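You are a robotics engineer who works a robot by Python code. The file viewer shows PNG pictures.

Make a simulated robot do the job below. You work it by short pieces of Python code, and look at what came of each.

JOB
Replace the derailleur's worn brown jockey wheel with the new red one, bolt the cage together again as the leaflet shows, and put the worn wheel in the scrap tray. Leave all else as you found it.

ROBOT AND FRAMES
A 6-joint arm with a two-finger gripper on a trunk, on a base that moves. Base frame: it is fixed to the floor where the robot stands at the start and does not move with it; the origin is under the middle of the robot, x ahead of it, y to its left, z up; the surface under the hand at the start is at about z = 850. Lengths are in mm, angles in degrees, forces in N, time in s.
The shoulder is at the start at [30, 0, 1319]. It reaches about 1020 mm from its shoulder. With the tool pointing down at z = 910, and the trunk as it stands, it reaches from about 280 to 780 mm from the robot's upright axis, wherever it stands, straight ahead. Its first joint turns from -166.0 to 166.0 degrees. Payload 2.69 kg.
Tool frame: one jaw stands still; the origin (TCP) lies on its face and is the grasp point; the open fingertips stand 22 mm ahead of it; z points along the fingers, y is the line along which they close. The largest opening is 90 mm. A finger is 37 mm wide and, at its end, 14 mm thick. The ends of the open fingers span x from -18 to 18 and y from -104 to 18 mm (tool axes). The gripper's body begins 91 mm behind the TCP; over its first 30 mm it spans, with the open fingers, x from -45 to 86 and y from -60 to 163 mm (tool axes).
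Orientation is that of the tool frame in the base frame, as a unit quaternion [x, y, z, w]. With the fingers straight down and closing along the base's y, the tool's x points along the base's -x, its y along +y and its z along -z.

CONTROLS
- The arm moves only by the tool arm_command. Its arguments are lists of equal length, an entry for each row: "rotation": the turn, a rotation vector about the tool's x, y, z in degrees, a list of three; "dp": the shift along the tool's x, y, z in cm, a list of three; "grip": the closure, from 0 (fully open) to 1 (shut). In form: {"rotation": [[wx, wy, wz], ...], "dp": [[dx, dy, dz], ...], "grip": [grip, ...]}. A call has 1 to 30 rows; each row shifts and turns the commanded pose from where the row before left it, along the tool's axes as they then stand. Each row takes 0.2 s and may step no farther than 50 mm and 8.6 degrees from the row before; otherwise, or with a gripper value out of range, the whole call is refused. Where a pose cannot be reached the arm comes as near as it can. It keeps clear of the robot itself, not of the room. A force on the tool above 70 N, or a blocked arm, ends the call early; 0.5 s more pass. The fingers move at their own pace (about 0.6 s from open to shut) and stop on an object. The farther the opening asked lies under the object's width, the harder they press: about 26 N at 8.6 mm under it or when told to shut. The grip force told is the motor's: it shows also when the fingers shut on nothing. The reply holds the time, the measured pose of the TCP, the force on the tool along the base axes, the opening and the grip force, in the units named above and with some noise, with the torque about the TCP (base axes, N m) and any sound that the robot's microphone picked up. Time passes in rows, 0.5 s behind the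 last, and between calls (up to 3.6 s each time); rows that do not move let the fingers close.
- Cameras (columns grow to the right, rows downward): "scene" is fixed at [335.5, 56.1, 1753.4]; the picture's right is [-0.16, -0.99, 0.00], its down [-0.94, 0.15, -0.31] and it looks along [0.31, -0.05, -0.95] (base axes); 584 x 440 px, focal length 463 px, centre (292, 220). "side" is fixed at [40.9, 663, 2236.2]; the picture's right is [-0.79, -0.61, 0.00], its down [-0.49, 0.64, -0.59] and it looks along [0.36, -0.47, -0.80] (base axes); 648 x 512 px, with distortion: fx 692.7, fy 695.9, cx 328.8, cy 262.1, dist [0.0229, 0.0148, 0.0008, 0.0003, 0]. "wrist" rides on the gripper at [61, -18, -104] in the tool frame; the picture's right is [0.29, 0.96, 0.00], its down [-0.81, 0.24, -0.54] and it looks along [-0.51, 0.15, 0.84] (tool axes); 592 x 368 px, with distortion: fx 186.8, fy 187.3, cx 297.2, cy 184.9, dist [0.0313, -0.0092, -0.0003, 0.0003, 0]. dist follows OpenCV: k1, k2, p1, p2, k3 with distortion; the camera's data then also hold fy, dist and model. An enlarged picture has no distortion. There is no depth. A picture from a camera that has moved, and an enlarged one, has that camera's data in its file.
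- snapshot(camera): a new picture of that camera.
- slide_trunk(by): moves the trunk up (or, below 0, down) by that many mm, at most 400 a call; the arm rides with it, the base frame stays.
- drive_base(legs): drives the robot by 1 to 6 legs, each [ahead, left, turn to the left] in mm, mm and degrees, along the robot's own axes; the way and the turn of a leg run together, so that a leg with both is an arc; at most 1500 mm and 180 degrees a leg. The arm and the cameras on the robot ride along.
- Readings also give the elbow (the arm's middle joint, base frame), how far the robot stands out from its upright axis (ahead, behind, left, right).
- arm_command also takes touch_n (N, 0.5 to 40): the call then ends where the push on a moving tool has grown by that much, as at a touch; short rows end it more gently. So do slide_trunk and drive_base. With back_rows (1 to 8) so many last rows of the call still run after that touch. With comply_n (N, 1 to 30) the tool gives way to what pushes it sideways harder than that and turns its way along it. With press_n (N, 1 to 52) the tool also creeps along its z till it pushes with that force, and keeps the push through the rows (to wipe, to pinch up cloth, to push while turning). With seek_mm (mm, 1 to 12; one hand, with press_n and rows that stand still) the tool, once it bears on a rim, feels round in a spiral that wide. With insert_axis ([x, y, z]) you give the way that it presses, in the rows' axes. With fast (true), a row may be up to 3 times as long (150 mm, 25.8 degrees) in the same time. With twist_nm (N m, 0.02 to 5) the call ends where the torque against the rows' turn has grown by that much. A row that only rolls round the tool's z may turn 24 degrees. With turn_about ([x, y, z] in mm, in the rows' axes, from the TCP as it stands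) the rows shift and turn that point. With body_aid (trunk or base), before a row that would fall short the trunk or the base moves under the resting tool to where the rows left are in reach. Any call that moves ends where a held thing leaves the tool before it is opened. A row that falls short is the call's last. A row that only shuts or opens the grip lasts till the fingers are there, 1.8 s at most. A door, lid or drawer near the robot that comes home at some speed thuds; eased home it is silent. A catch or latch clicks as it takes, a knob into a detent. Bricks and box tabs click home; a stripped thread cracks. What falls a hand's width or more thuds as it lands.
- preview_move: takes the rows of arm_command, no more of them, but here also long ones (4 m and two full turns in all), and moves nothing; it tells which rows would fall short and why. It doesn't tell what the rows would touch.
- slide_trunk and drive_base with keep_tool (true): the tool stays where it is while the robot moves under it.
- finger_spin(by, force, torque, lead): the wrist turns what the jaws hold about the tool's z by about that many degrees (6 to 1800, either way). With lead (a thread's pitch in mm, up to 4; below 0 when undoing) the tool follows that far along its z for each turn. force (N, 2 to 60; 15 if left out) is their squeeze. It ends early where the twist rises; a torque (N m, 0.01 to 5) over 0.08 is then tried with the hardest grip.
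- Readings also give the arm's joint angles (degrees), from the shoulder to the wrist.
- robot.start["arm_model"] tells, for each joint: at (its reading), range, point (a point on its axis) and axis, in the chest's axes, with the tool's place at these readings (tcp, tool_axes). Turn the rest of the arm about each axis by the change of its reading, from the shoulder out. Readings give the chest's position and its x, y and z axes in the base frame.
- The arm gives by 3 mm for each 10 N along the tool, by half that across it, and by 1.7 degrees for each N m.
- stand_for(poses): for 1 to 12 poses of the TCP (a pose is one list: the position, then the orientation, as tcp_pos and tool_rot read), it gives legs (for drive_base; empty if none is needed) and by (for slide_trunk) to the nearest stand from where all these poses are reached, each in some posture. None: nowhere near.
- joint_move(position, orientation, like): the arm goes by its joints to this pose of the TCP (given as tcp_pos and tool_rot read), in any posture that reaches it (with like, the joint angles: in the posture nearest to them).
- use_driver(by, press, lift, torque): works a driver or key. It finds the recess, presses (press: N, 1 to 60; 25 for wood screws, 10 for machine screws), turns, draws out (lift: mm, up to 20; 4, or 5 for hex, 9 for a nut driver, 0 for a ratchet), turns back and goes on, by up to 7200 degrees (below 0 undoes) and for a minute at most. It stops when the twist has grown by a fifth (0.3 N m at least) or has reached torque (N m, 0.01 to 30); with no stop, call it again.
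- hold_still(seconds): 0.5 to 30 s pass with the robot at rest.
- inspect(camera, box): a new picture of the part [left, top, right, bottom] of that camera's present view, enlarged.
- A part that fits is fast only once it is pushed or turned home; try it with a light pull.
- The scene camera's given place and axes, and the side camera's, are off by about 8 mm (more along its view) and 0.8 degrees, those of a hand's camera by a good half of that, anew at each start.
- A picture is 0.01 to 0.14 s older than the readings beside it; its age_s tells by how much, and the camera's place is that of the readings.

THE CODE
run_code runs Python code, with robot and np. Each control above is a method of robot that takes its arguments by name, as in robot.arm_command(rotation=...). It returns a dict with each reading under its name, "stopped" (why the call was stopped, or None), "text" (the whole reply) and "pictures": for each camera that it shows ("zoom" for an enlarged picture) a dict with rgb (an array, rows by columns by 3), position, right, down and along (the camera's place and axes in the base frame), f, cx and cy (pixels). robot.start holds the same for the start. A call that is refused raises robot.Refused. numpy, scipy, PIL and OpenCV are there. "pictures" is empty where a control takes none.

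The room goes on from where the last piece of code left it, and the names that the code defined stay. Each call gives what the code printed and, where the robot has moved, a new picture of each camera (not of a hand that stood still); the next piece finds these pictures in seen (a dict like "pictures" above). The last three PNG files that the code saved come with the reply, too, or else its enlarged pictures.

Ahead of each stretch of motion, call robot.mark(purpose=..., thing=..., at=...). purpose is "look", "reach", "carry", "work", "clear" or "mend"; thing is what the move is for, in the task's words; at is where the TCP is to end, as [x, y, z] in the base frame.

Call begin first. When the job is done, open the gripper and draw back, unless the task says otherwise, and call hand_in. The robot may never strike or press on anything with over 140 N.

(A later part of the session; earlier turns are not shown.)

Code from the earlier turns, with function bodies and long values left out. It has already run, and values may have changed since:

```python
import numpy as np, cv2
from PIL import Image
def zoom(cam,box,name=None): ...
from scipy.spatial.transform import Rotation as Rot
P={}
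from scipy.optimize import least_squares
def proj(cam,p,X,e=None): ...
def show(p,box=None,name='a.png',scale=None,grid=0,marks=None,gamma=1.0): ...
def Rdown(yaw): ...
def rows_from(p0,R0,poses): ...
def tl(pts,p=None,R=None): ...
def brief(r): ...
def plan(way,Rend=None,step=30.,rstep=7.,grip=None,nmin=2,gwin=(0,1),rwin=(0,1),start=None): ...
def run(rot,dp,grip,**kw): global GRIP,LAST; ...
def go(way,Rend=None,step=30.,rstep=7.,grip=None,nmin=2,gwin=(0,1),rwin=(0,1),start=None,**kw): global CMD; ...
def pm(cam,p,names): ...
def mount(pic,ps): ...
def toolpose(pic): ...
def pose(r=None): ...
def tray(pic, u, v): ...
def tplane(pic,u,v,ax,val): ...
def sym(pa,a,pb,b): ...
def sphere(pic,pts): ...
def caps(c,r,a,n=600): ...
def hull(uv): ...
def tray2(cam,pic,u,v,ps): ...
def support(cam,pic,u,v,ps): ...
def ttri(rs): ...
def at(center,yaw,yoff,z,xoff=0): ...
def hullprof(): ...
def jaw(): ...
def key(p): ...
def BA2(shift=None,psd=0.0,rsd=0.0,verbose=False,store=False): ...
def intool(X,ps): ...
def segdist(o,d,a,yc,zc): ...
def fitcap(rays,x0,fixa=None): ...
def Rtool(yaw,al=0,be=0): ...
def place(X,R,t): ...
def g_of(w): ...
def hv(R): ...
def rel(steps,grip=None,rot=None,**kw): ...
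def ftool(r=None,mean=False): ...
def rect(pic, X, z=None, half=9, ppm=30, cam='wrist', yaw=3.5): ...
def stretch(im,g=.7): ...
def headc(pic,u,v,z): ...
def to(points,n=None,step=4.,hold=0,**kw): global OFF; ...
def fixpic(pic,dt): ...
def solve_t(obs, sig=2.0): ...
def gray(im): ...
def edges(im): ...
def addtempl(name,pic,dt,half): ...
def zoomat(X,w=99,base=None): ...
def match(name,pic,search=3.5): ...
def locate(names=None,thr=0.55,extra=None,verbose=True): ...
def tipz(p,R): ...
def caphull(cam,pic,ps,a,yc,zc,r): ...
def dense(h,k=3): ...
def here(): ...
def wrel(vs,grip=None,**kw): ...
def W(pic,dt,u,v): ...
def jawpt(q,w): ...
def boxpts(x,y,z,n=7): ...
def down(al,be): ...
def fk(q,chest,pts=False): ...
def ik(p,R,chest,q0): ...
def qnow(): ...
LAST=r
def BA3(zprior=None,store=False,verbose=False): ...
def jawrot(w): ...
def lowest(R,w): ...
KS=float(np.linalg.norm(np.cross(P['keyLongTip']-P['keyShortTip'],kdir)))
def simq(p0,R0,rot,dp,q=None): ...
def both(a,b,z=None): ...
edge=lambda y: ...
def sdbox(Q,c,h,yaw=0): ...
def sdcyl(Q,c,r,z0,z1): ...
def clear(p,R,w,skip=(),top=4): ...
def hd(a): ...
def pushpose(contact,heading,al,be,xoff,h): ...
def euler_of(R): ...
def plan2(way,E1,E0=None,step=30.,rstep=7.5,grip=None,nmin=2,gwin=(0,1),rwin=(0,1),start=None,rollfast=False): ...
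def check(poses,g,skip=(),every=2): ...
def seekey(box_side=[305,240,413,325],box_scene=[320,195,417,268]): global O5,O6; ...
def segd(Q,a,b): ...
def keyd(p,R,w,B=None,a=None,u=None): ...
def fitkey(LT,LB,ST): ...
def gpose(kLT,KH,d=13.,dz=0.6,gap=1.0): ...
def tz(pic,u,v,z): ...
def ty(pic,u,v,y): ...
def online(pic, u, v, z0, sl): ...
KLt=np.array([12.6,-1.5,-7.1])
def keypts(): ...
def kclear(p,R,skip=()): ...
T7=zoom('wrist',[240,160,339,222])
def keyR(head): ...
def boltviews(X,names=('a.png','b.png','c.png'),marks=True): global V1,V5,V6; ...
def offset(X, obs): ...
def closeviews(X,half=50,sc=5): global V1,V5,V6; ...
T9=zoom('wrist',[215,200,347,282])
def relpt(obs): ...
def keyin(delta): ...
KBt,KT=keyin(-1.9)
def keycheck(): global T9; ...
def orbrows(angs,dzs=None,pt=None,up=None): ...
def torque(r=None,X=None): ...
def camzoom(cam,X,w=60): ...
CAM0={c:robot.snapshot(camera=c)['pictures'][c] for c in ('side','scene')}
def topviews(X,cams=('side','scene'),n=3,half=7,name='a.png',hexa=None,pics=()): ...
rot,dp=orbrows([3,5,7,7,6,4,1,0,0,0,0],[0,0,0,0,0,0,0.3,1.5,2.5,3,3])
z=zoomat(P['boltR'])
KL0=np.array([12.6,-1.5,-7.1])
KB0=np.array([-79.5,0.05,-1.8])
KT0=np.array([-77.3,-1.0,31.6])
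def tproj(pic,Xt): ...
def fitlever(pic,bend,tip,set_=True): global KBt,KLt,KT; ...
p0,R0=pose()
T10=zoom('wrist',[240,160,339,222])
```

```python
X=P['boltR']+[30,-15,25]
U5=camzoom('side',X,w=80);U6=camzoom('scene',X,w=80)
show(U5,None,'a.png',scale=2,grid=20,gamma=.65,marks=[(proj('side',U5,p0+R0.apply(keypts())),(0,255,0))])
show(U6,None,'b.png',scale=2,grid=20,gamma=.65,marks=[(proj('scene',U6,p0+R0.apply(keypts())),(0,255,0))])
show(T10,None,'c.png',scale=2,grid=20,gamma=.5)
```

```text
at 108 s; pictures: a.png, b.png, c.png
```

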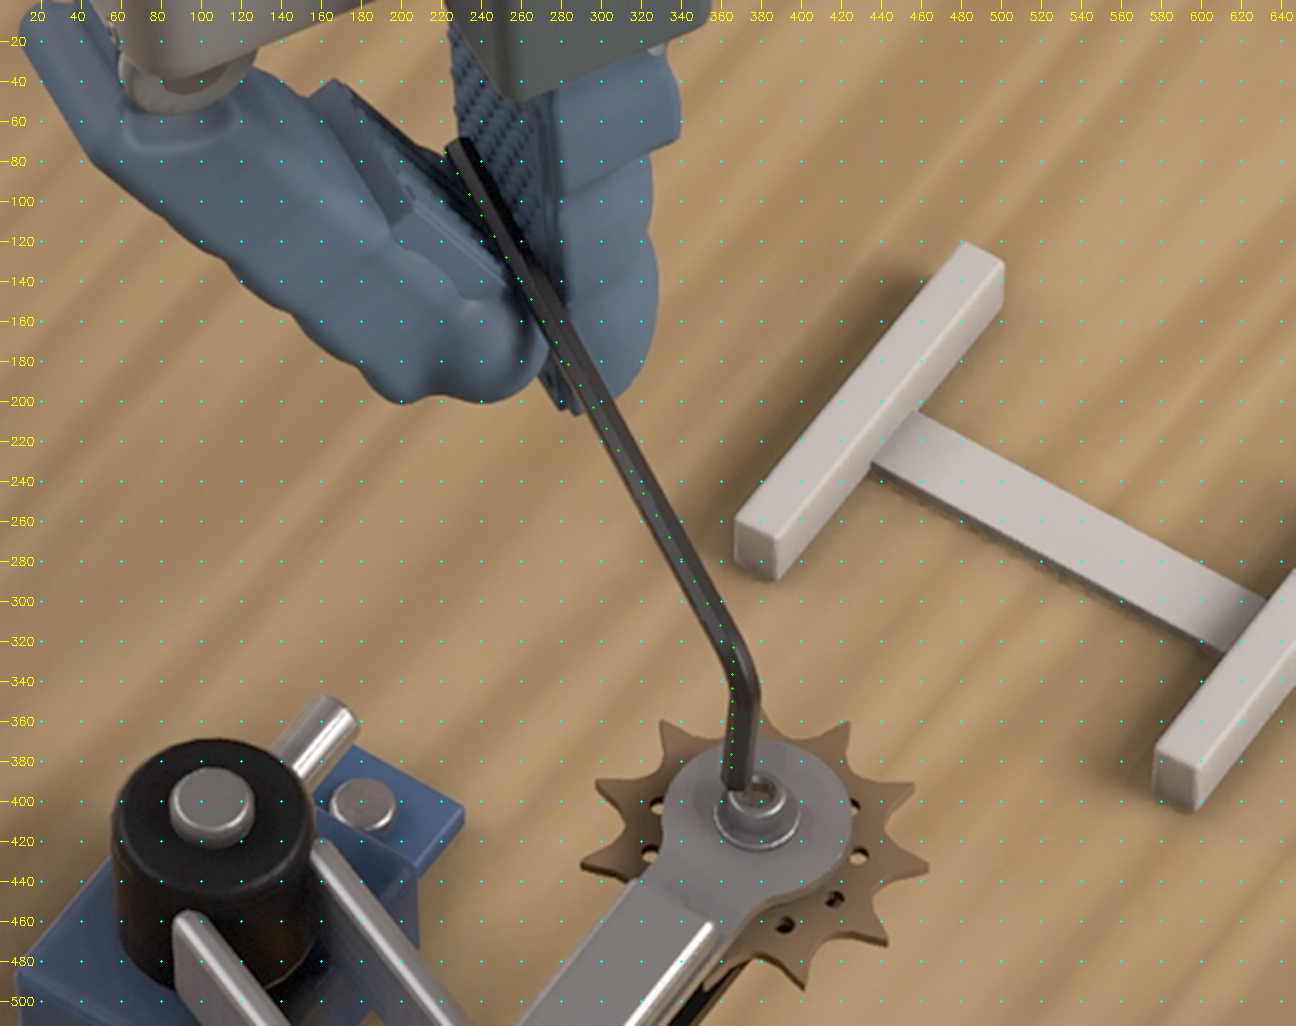

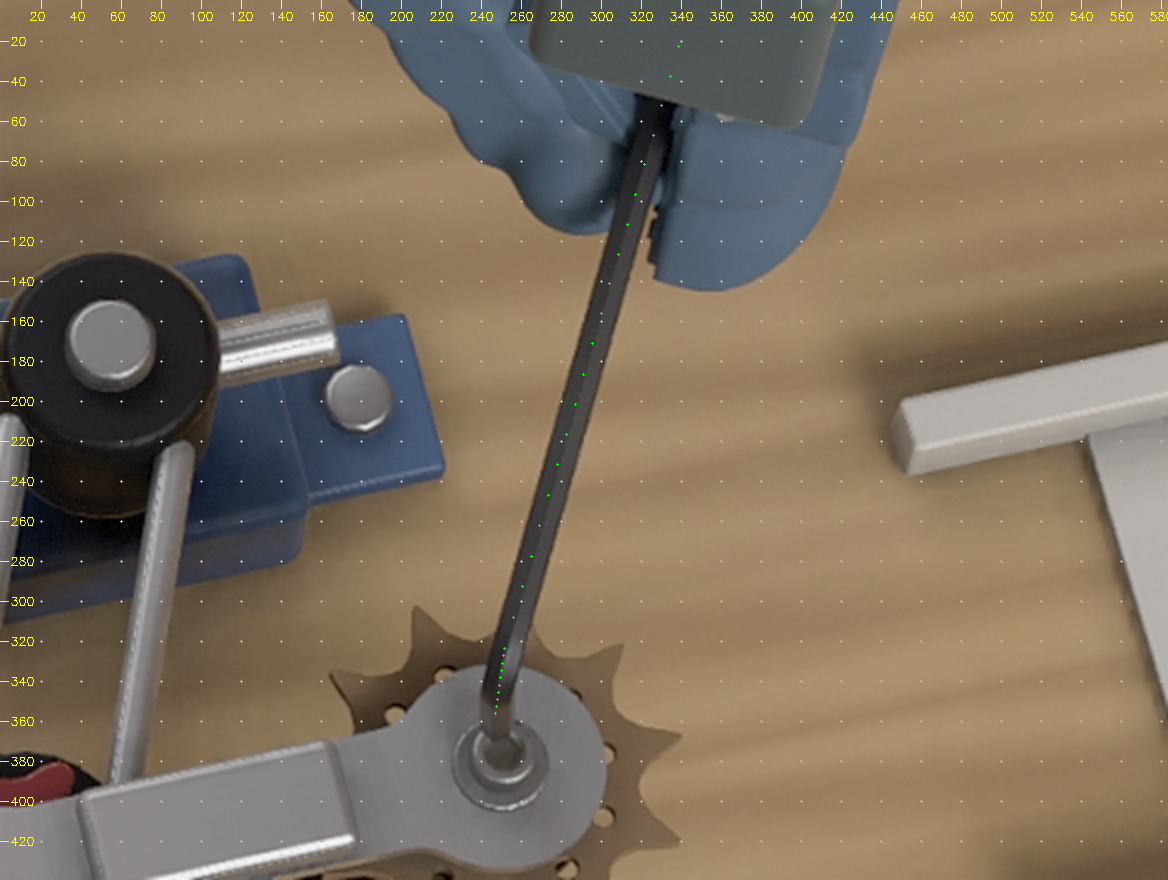

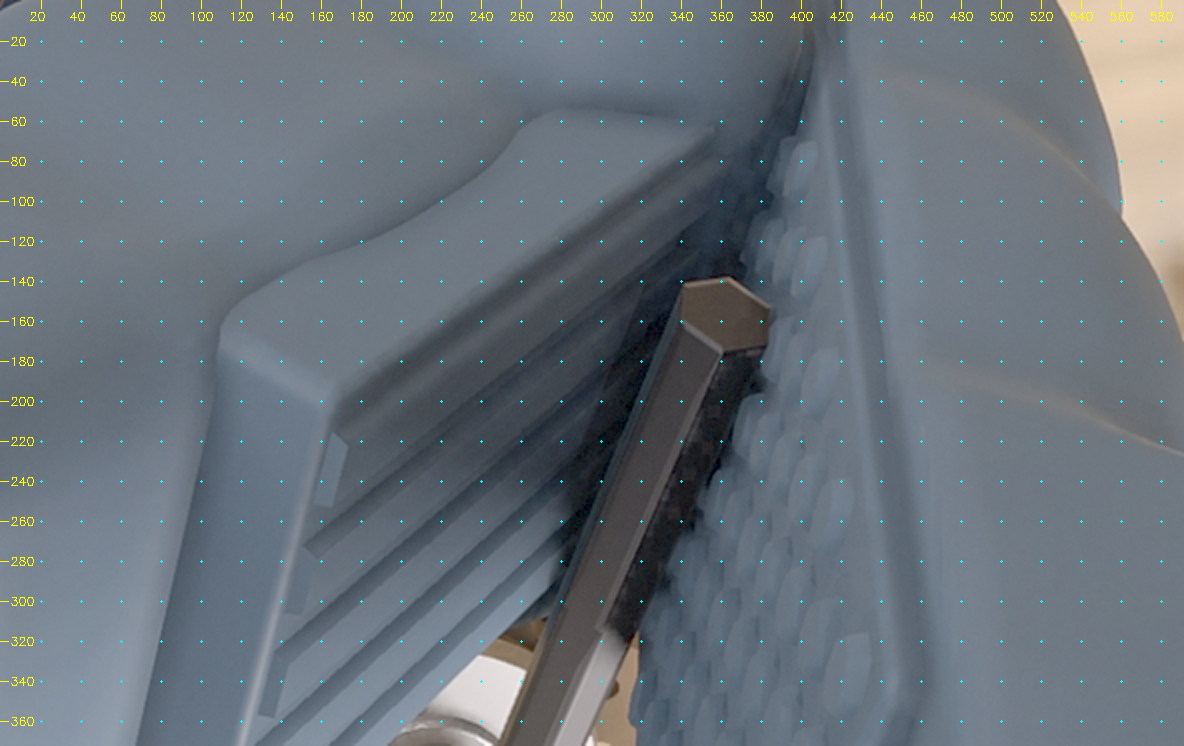

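```python
closeviews(P['boltR']+[2,0,2],half=50,sc=5)
T9b=zoom('wrist',[240,205,339,267]);show(T9b,None,'b.png',scale=2,grid=20,gamma=.6)
print(proj('wrist',V1,P['boltR']),proj('side',V5,P['boltR']),proj('scene',V6,P['boltR']))
for z in (-8,-10,-12,-14,-16,-18): print(tz(T10,362,157,z))
```

```text
[303.5 186.6] [331.9 271.3] [297.2 238. ]
[ 3.4 -0.3 -8. ]
[  4.7  -0.7 -10. ]
[  5.9  -1.1 -12. ]
[  7.1  -1.5 -14. ]
[  8.3  -1.9 -16. ]
[  9.6  -2.3 -18. ]
at 108 s; pictures: a.png, b.png
```

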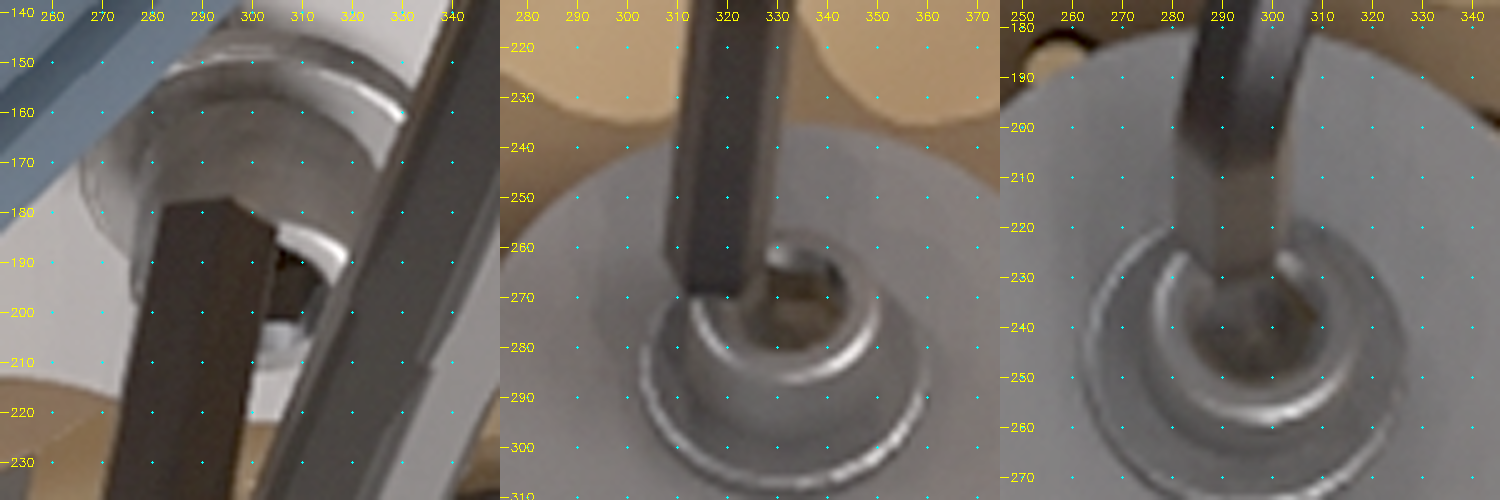

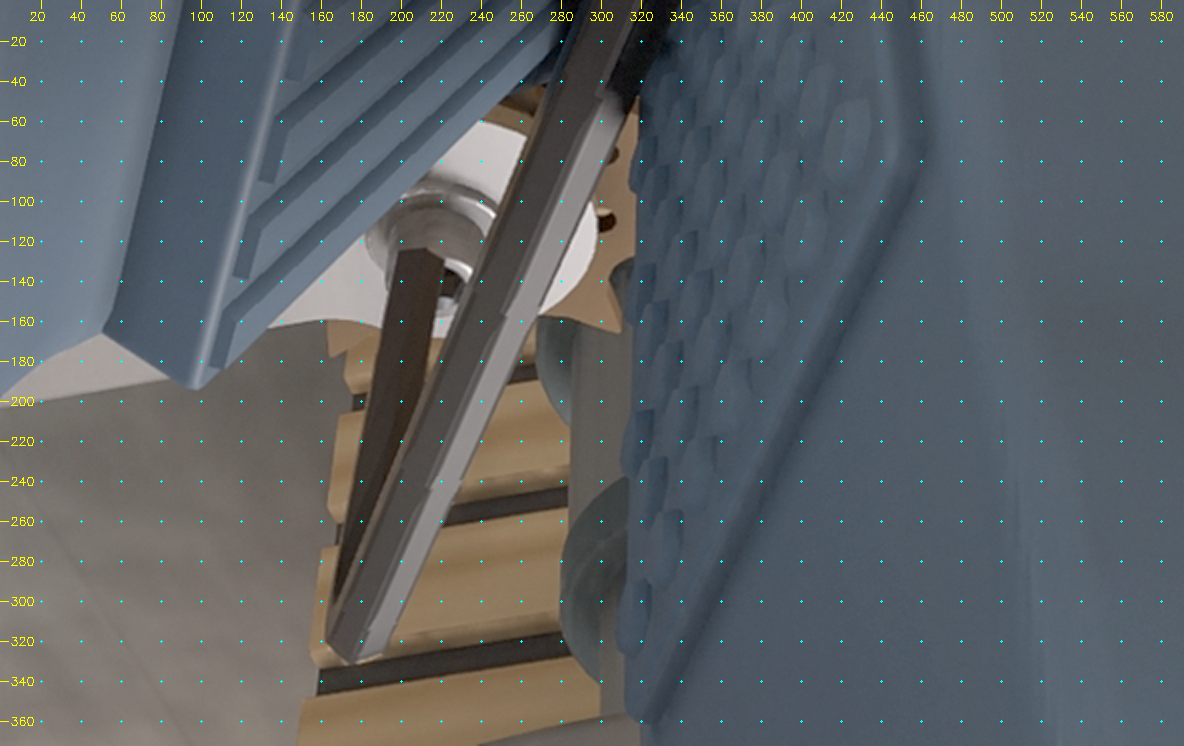

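```python
d,e=offset(P['boltR'],[('wrist',V1,(299.5,199),(291.5,186),1),('side',V5,(331.5,270.5),(318,261.5),1),('scene',V6,(296.5,238),(292,219.5),1)])
print('tip rel bolt',d.round(2),e)
tW,e=solve_t([(V1,P['boltR'],299.5,199)]);print(tW)
p0,R0=toolpose(V1)
def fit6(obs,prior=None):
    # key pose in the tool (rotation about its label, shift) and the tool's true shift
    C=np.array([-35,-1,-4.])
    def mk(v): return [C+v[3:6]+Rot.from_rotvec(np.radians(v[:3])).apply(Q-C) for Q in (KL0,KB0,KT0)]
    def f(v):
        K=dict(zip('LBT',mk(v)));K['bolt']=None;out=[]
        for cam,pic,n,uv,w in obs:
            if cam=='wrist' and n in 'LBT': q=tproj(pic,K[n])
            elif cam=='wrist': q=proj('wrist',fixpic(pic,p0+v[6:9]-toolpose(pic)[0]),P[n])
            else: q=proj(cam,pic,p0+v[6:9]+R0.apply(K[n]))
            out+=list((q-np.array(uv,float))*w)
        return np.r_[out,0.02*v[:6],0.2*v[6:9]]
    s=least_squares(f,np.zeros(9));print(s.x.round(1),s.fun[:-9].round(1));return mk(s.x),s.x[6:9]
(Lq,Bq,Tq),tq=fit6([('wrist',T10,'L',(362,157),.5),('wrist',T9,'B',(243.2,271.9),.7),('wrist',V1,'T',(291.5,186),1),('wrist',V1,'boltR',(299.5,199),1),
   ('side',V5,'T',(318.4,262.3),1),('scene',V6,'T',(292.7,219.5),1),('side',U5,'L',(228,72.5),.7)])
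print(Lq,Bq,Tq,(p0+tq+R0.apply(Tq)-P['boltR']).round(2))
```

```text
tip rel bolt [3.6 0.3 0.4] [ 1.1  0.4 -0.9  0.3 -0.5  0.1]
[ 1.2 -0.9 -1.6]
[-1.9  7.6  1.  -4.7 -0.6 -0.6  0.6 -0.8 -2. ] [-0.1  0.1 -0.   0.2  0.7  0.2 -0.6 -0.4 -0.9 -0.3 -0.2 -0.5  0.9  1.9]
[  7.1  -1.5 -14. ] [-83.5  -1.2   3.5] [-76.9  -1.1  36.3] [3.7 0.2 0.5]
at 108 s; pictures: none, as the robot has not moved
```

```python
KLt,KBt,KT=Lq,Bq,Tq
Vt=KLt+(KBt-KLt)*((-14-KLt[0])/(KBt[0]-KLt[0]));LV=np.linalg.norm(Vt-KBt);print(Vt,LV)
pT=p0+tq;V0=pT+R0.apply(Vt);tip0=pT+R0.apply(KT);E0=euler_of(R0)
a0=R0.apply(KLt-KBt);th0=np.degrees(np.arcsin(a0[2]/np.linalg.norm(a0)));h0=np.degrees(np.arctan2(a0[1],a0[0]))%360;print(E0,th0,h0)
def Vof(tip,th,h):
    t=np.radians(th);return tip+hd(h)*(LV*np.cos(t)-KS*np.sin(t))+np.array([0,0,LV*np.sin(t)+KS*np.cos(t)])
print(V0-Vof(tip0,th0,h0))
H1=327.;E1=np.array([H1-180,0.3,0])
poses=[];N=9
for s in (np.arange(1,N+1)/N):
    s=s*s*(3-2*s)*.5+s*.5
    tip=tip0+(P['boltR']+[0,0,0.1]-tip0)*s;R=Rtool(*(E0+(E1-E0)*s))
    V=Vof(tip,th0+(1.5-th0)*min(1,s*1.1),h0+(H1-h0)*s)+(V0-Vof(tip0,th0,h0))*(1-s)
    poses.append((place(V,R,Vt),R))
poses+=[poses[-1]]*2
rot,dp=rows_from(pT,R0,poses);print(np.round(np.array(dp)*10,1).tolist())
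robot.mark(purpose='mend',thing='hex key',at=poses[-1][0].tolist())
r=run(rot,dp,[1.]*len(rot))
closeviews(P['boltR']);keycheck();T10=zoom('wrist',[240,160,339,222]);show(T10,[240,0,460,373],'c.png',scale=2,grid=20,gamma=.5)
```

```text
[-14.   -1.4  -9.9] 70.79076762169471
[153.5   1.8  -2. ] 8.910173530750964 333.9588630523431
[ 0.3  1.2 -0.2]
[[0.3, 0.9, 0.7], [0.4, 1.2, 1.0], [0.4, 1.5, 1.2], [0.5, 1.7, 1.3], [0.4, 1.7, 1.3], [0.4, 1.7, 1.3], [0.3, 1.6, 1.2], [0.2, 1.3, 0.8], [-0.2, 1.0, -0.0], [0.0, 0.0, 0.0], [0.0, 0.0, 0.0]]
t 110.4 tcp [627.5, -113.2, 951.5] yaw 147.0 lean [-0.46, -0.34] F [-0.1, -0.7, -0.4] M [-0.01, -0.02, 0.03] w 0.0 gf 20.2 j7 -154.6 stop: None
    ['mean force: [-0.62, -0.22, 0.02]', "joints allow a turn about the tool's z of: [320.0, -10.0]"]
at 110 s; pictures: scene, wrist, side, a.png, b.png, c.png
```

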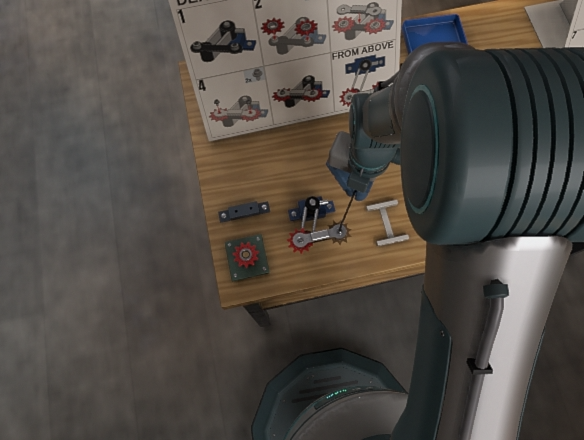

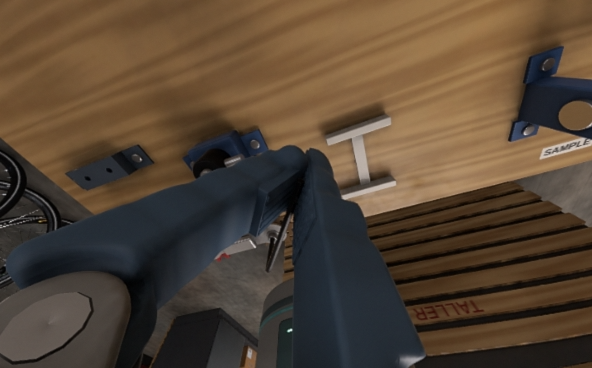

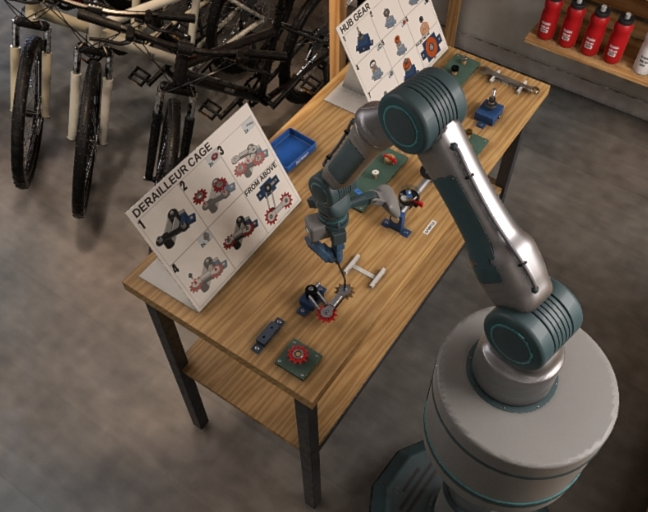

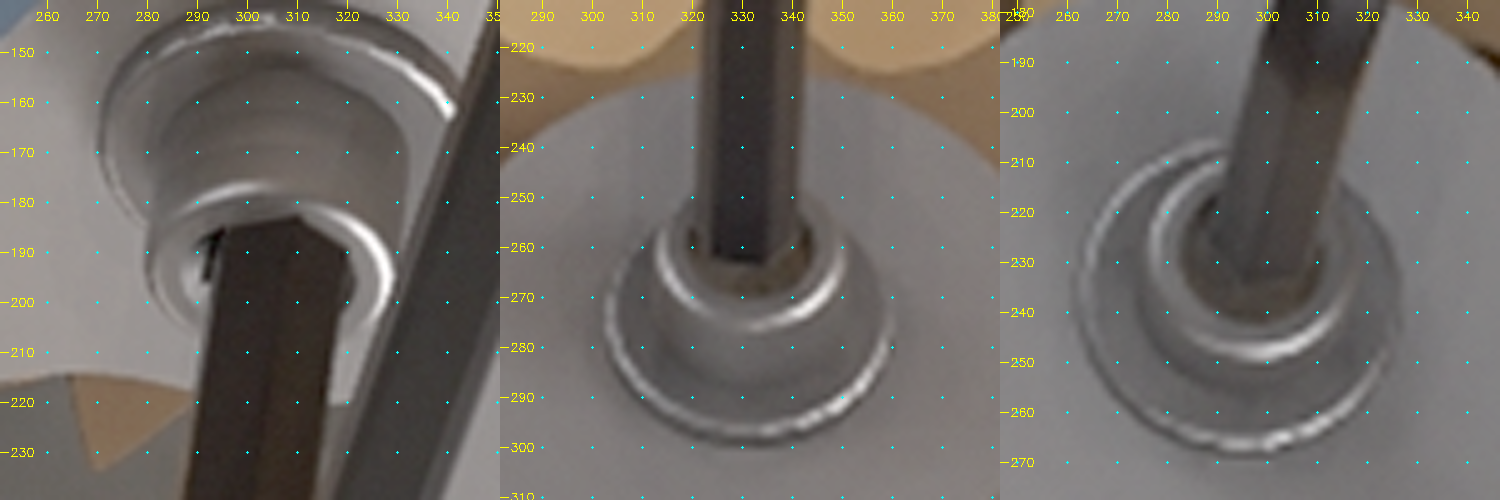

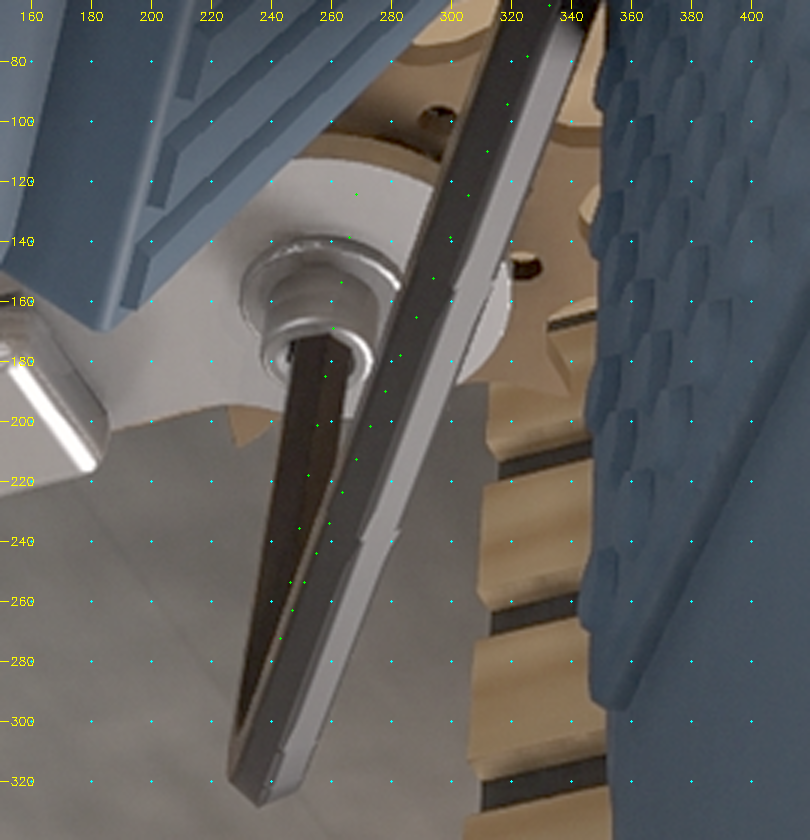

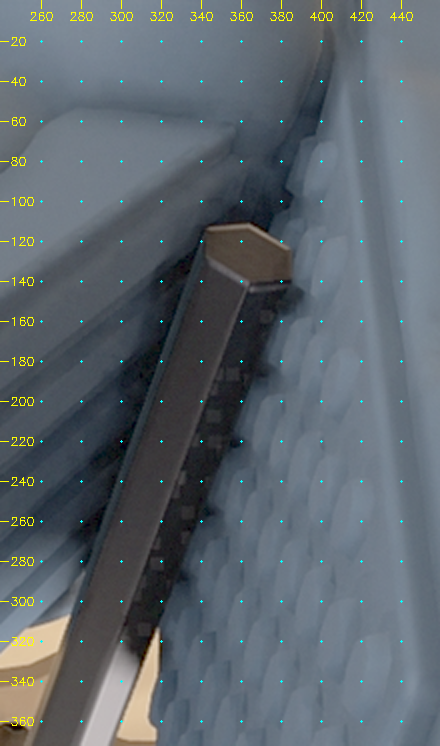

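```python
d,e=offset(P['boltR'],[('wrist',V1,(304.5,193),(306.5,191.5),1),('side',V5,(331.5,260),(331.5,254.5),1),('scene',V6,(296.5,228),(299.5,223.5),1)])
print('tip rel bolt',d.round(2),e)
mv=-d*[1.15,1.15,0]
r=wrel([mv*.6+[0,0,-.3],mv*.4+[0,0,-.6],[0,0,-1.1],[0,0,-1.1],[0,0,0],[0,0,0],[0,0,0]])
closeviews(P['boltR']);keycheck();T10=zoom('wrist',[240,160,339,222]);show(T10,[240,0,460,373],'c.png',scale=2,grid=20,gamma=.5)
```

```text
tip rel bolt [ 0.7 -0.7  0.5] [ 0.3  0.2 -0.5  0.4  0.2 -0.2]
t 111.9 tcp [625.9, -113.4, 948.0] yaw 147.0 lean [-0.46, -0.34] F [-0.2, 0.4, 0.5] M [-0.01, -0.02, 0.01] w 0.0 gf 20.2 j7 -154.6 stop: None
    ['mean force: [-0.27, 0.06, -0.34]', "joints allow a turn about the tool's z of: [320.0, -10.0]"]
at 112 s; pictures: scene, wrist, side, a.png, b.png, c.png
```

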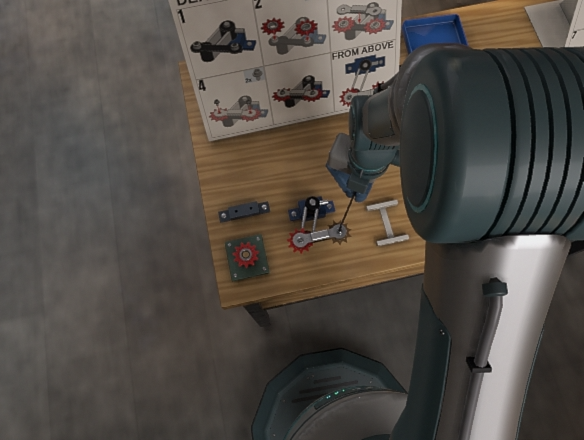

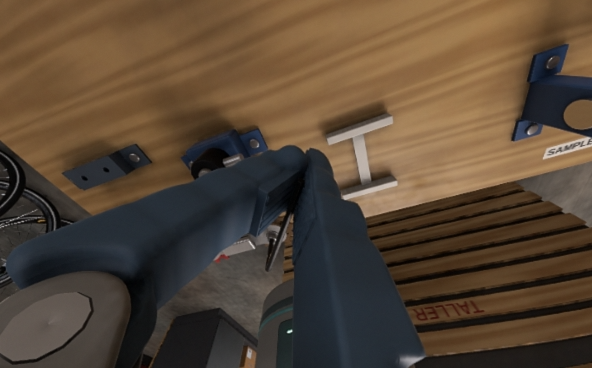

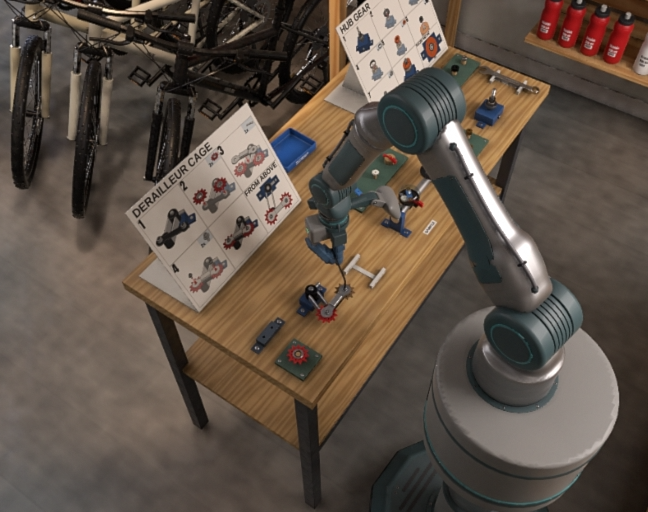

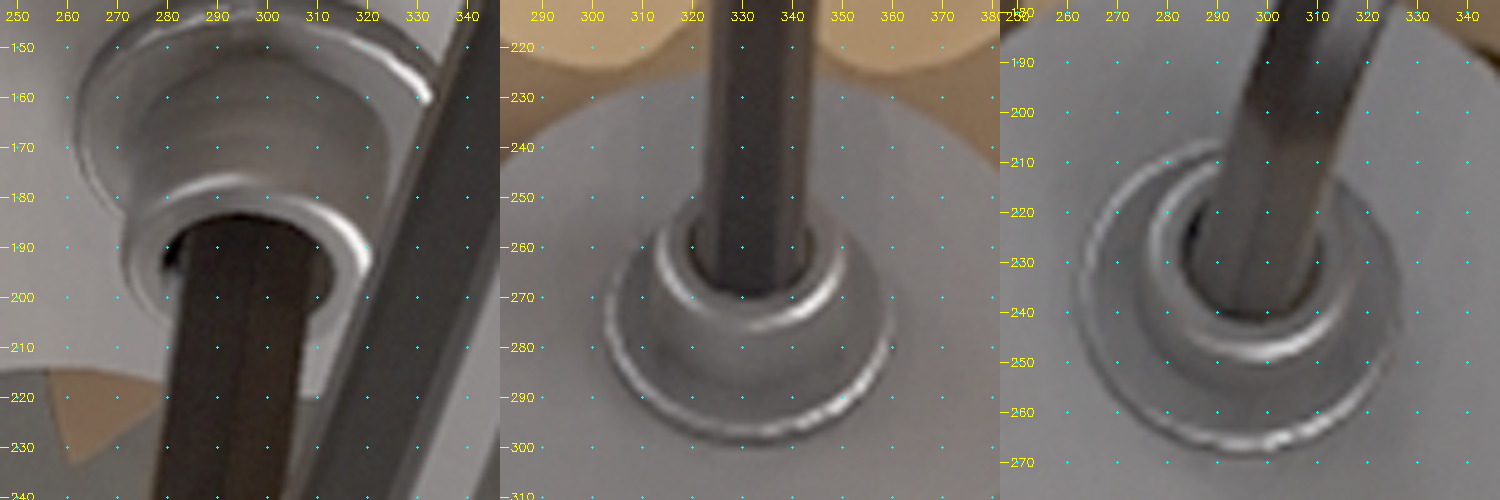

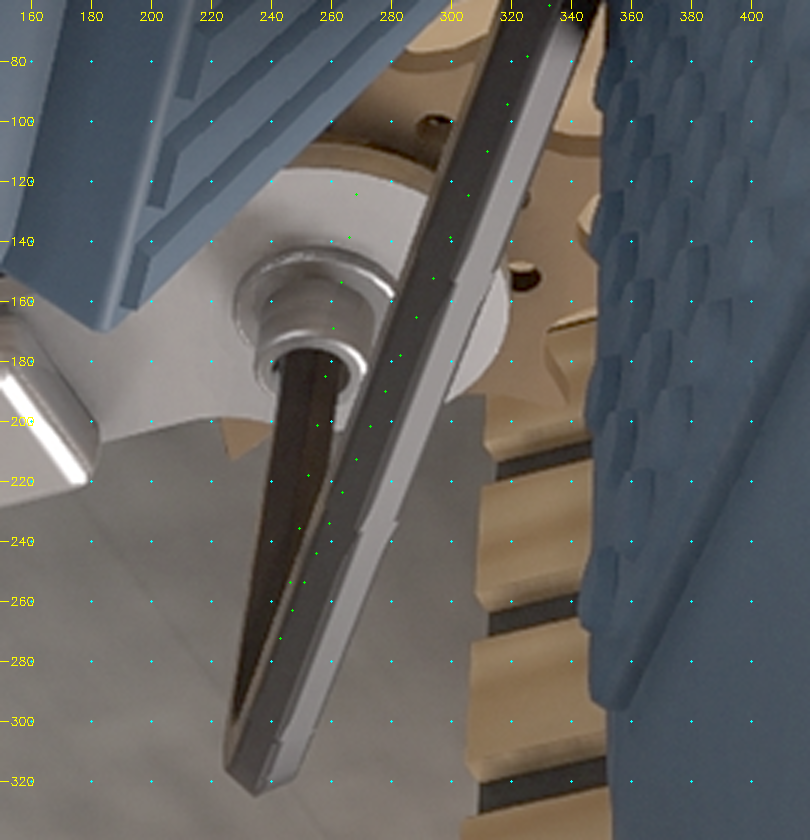

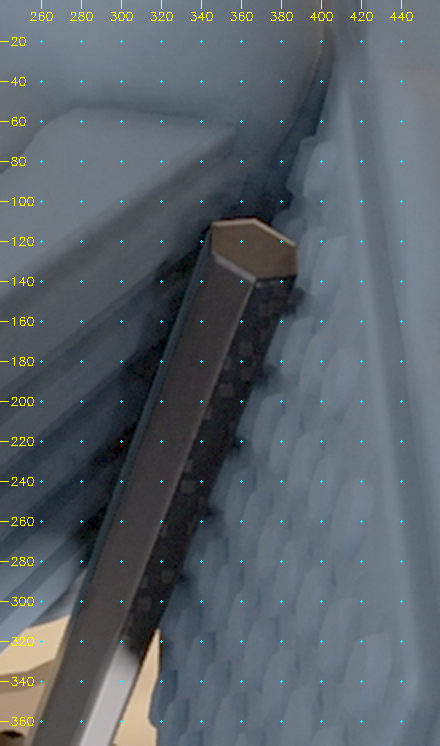

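```python
def fitsock(obs,X='boltR',bolt_uv=None,pic=None):
    # key pose in the tool, with its short arm through the socket's middle
    C=np.array([-35,-1,-4.]);pr,Rr=toolpose(pic)
    def mk(v): return [C+v[3:6]+Rot.from_rotvec(np.radians(v[:3])).apply(Q-C) for Q in (KL0,KB0,KT0)]
    def f(v):
        K=dict(zip('LBT',mk(v)));out=[];u=(K['B']-K['T'])/KS
        for pc,n,uv,w in obs: out+=list((tproj(pc,K[n])-np.array(uv,float))*w)
        out+=list(tproj(pic,K['T']+u*v[6])-bolt_uv)
        return np.r_[out,0.02*v[:6],0.05*(v[6]-2.5),(K['L'][1]+1.7)*2]
    s=least_squares(f,np.zeros(7));print(s.x.round(1),s.fun[:6].round(1));return mk(s.x),s.x[6]
(Lq,Bq,Tq),dep=fitsock([(T10,'L',(366,124),1),(T9,'B',(234.2,323.4),1)],bolt_uv=(296,193),pic=V1)
print(Lq,Bq,Tq,dep)
p0,R0=pose();print('bolt in tool, nominal',intool(P['boltR'],(p0,R0)))
robot.mark(purpose='reach',thing='hex key',at=(p0+R0.apply([-30,0,0])).tolist())
r=rel([[0,0,0],[0,0,0],[0,0,0],[-2,-.1,0],[-5,-.1,0],[-6,-.1,0],[-6,-.1,0],[-6,-.1,0],[-5,0,0],[0,0,0]],grip=g_of(3.3))
X=P['boltR']+[30,-15,25]
U5=camzoom('side',X,w=80);show(U5,None,'a.png',scale=2,grid=20,gamma=.65)
T11=zoom('wrist',[215,110,395,222]);show(T11,None,'b.png',scale=2,grid=20,gamma=.6)
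T12=zoom('wrist',[215,170,395,282]);show(T12,None,'c.png',scale=2,grid=20,gamma=.6)
```

```text
[-0.9 -0.8  0.9 -3.6 -0.9 -5.   2.6] [-0. -0.  0. -0. -0. -0.]
[  9.1  -1.7 -11.5] [-83.1  -1.5  -7.4] [-81.3  -2.   26. ] 2.559778520644594
bolt in tool, nominal [-81.5  -1.8  24. ]
t 112.9 tcp [626.0, -113.6, 947.7] yaw 147.0 lean [-0.46, -0.34] F [0.5, 0.3, 0.1] M [0.02, -0.02, 0.04] w 3.2 gf 0.6 j7 -154.7 stop: stopped in row 3: the held thing left the tool; the commanded pose is now the measured one
    ["joints allow a turn about the tool's z of: [320.0, -10.0]", 'stopped in row 3: the held thing left the tool; the commanded pose is now the measured one']
at 114 s; pictures: scene, wrist, side, a.png, b.png, c.png
```

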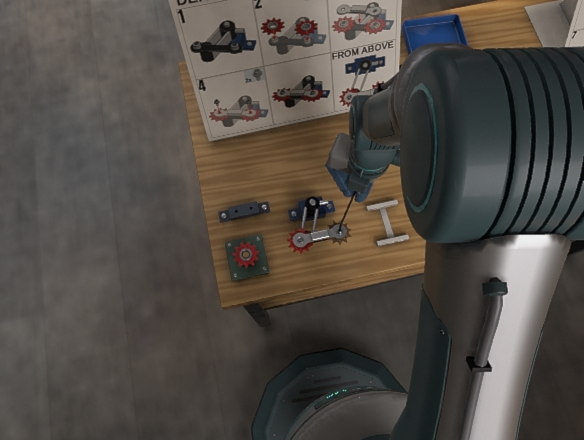

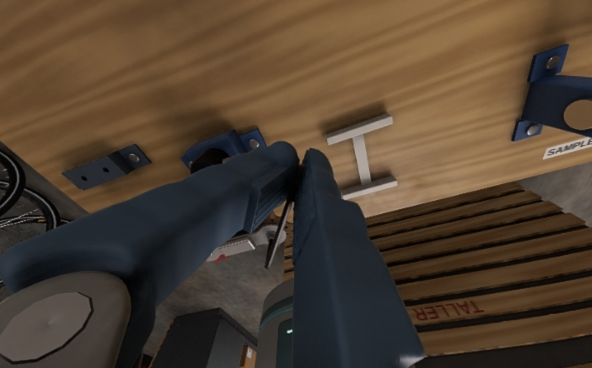

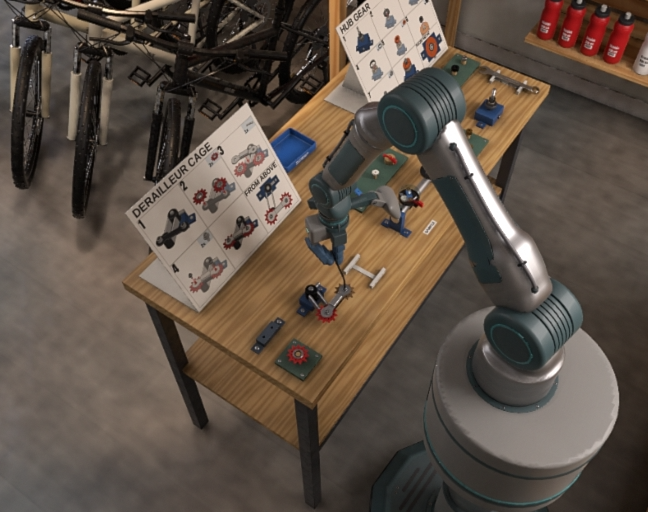

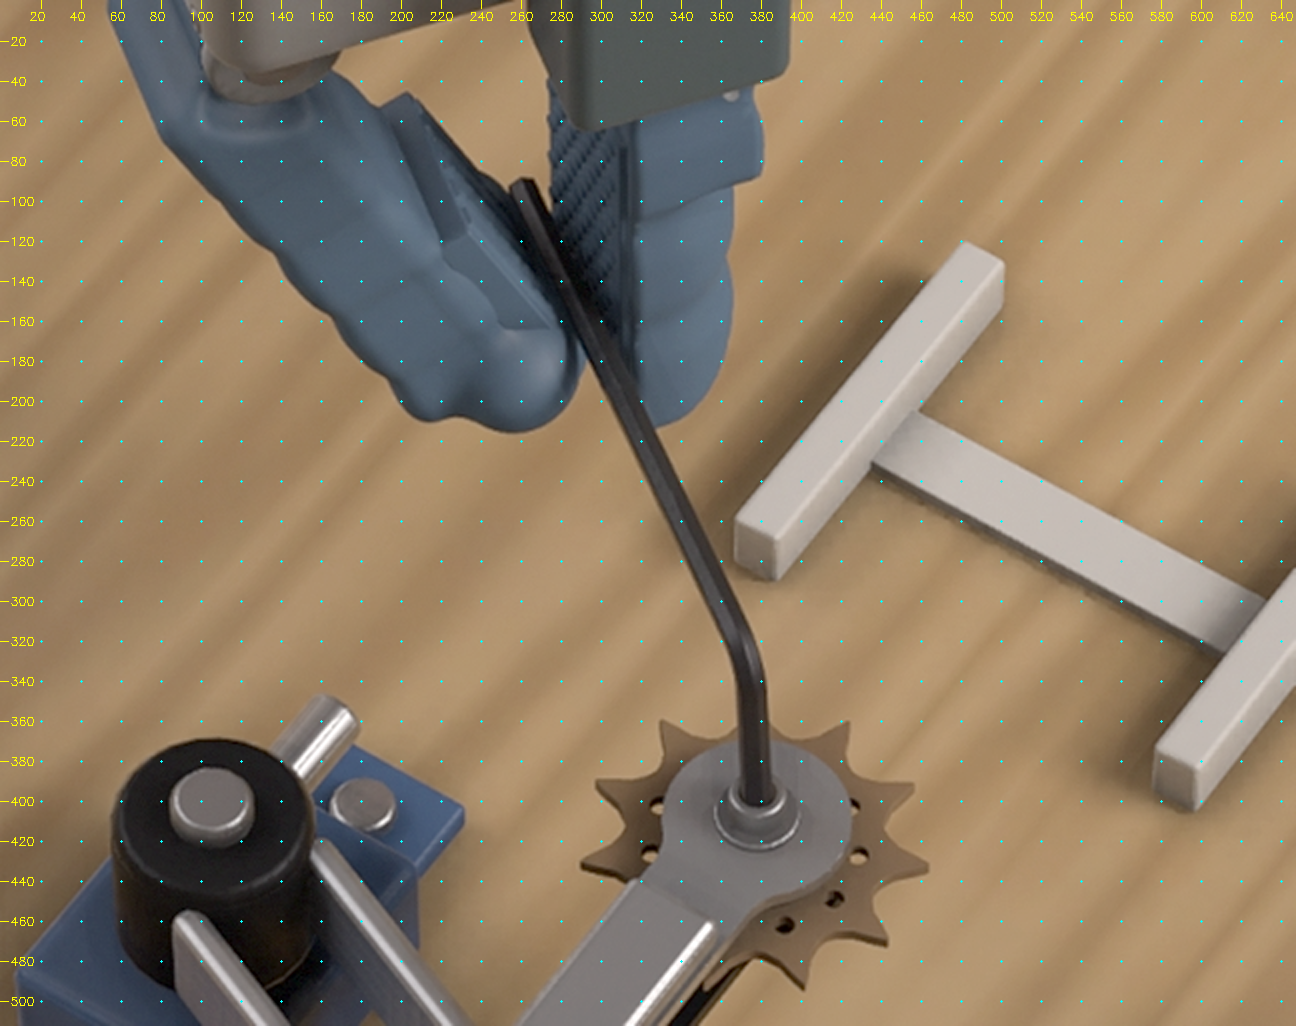

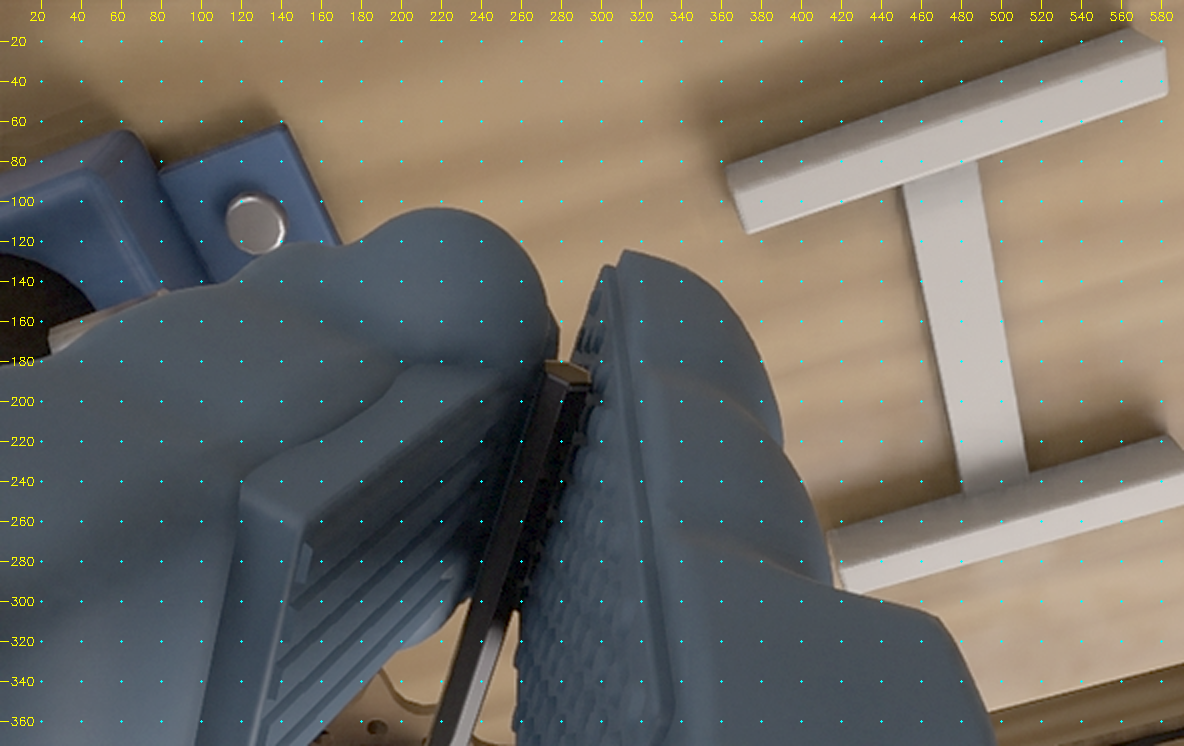

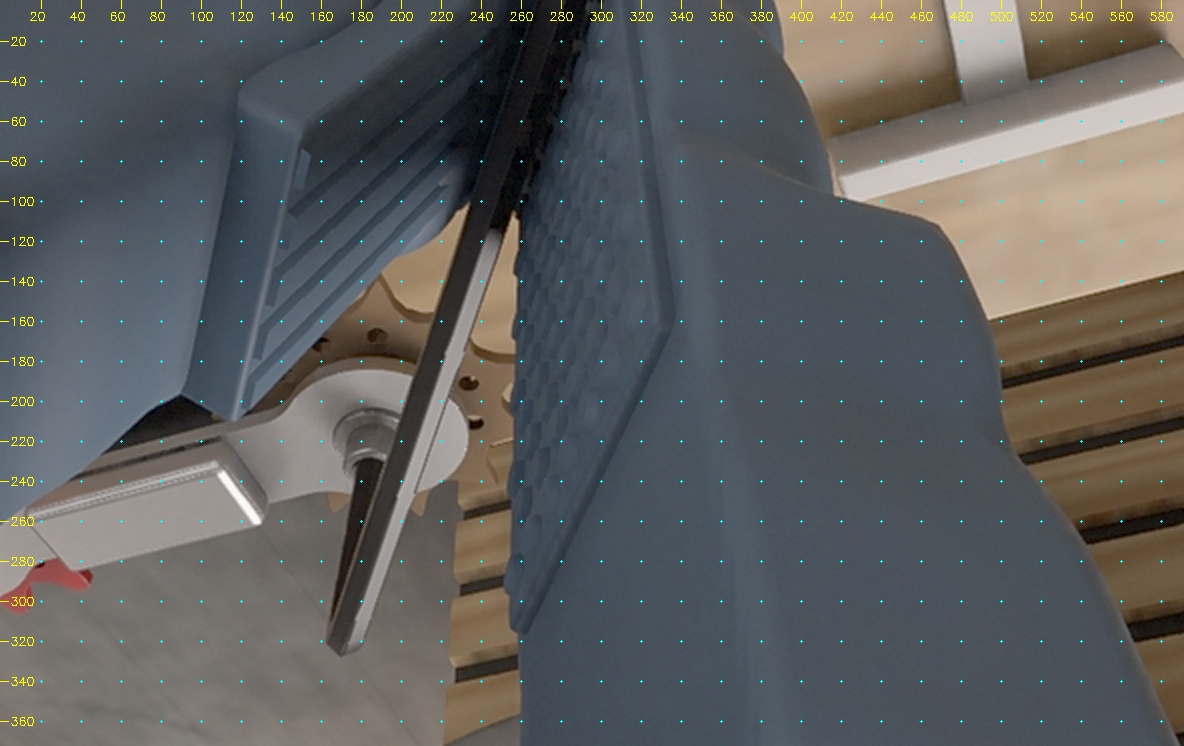

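```python
V1=zoomat(P['boltR']);T10=zoom('wrist',[240,140,339,202]);T9=zoom('wrist',[215,200,347,282])
show(V1,[240,130,360,250],'a.png',scale=5,grid=10,gamma=.6);show(T10,[240,60,460,373],'b.png',scale=2,grid=20,gamma=.5);show(T9,[150,60,420,340],'c.png',scale=3,grid=20,gamma=.6)
```

```text
at 114 s; pictures: a.png, b.png, c.png
```

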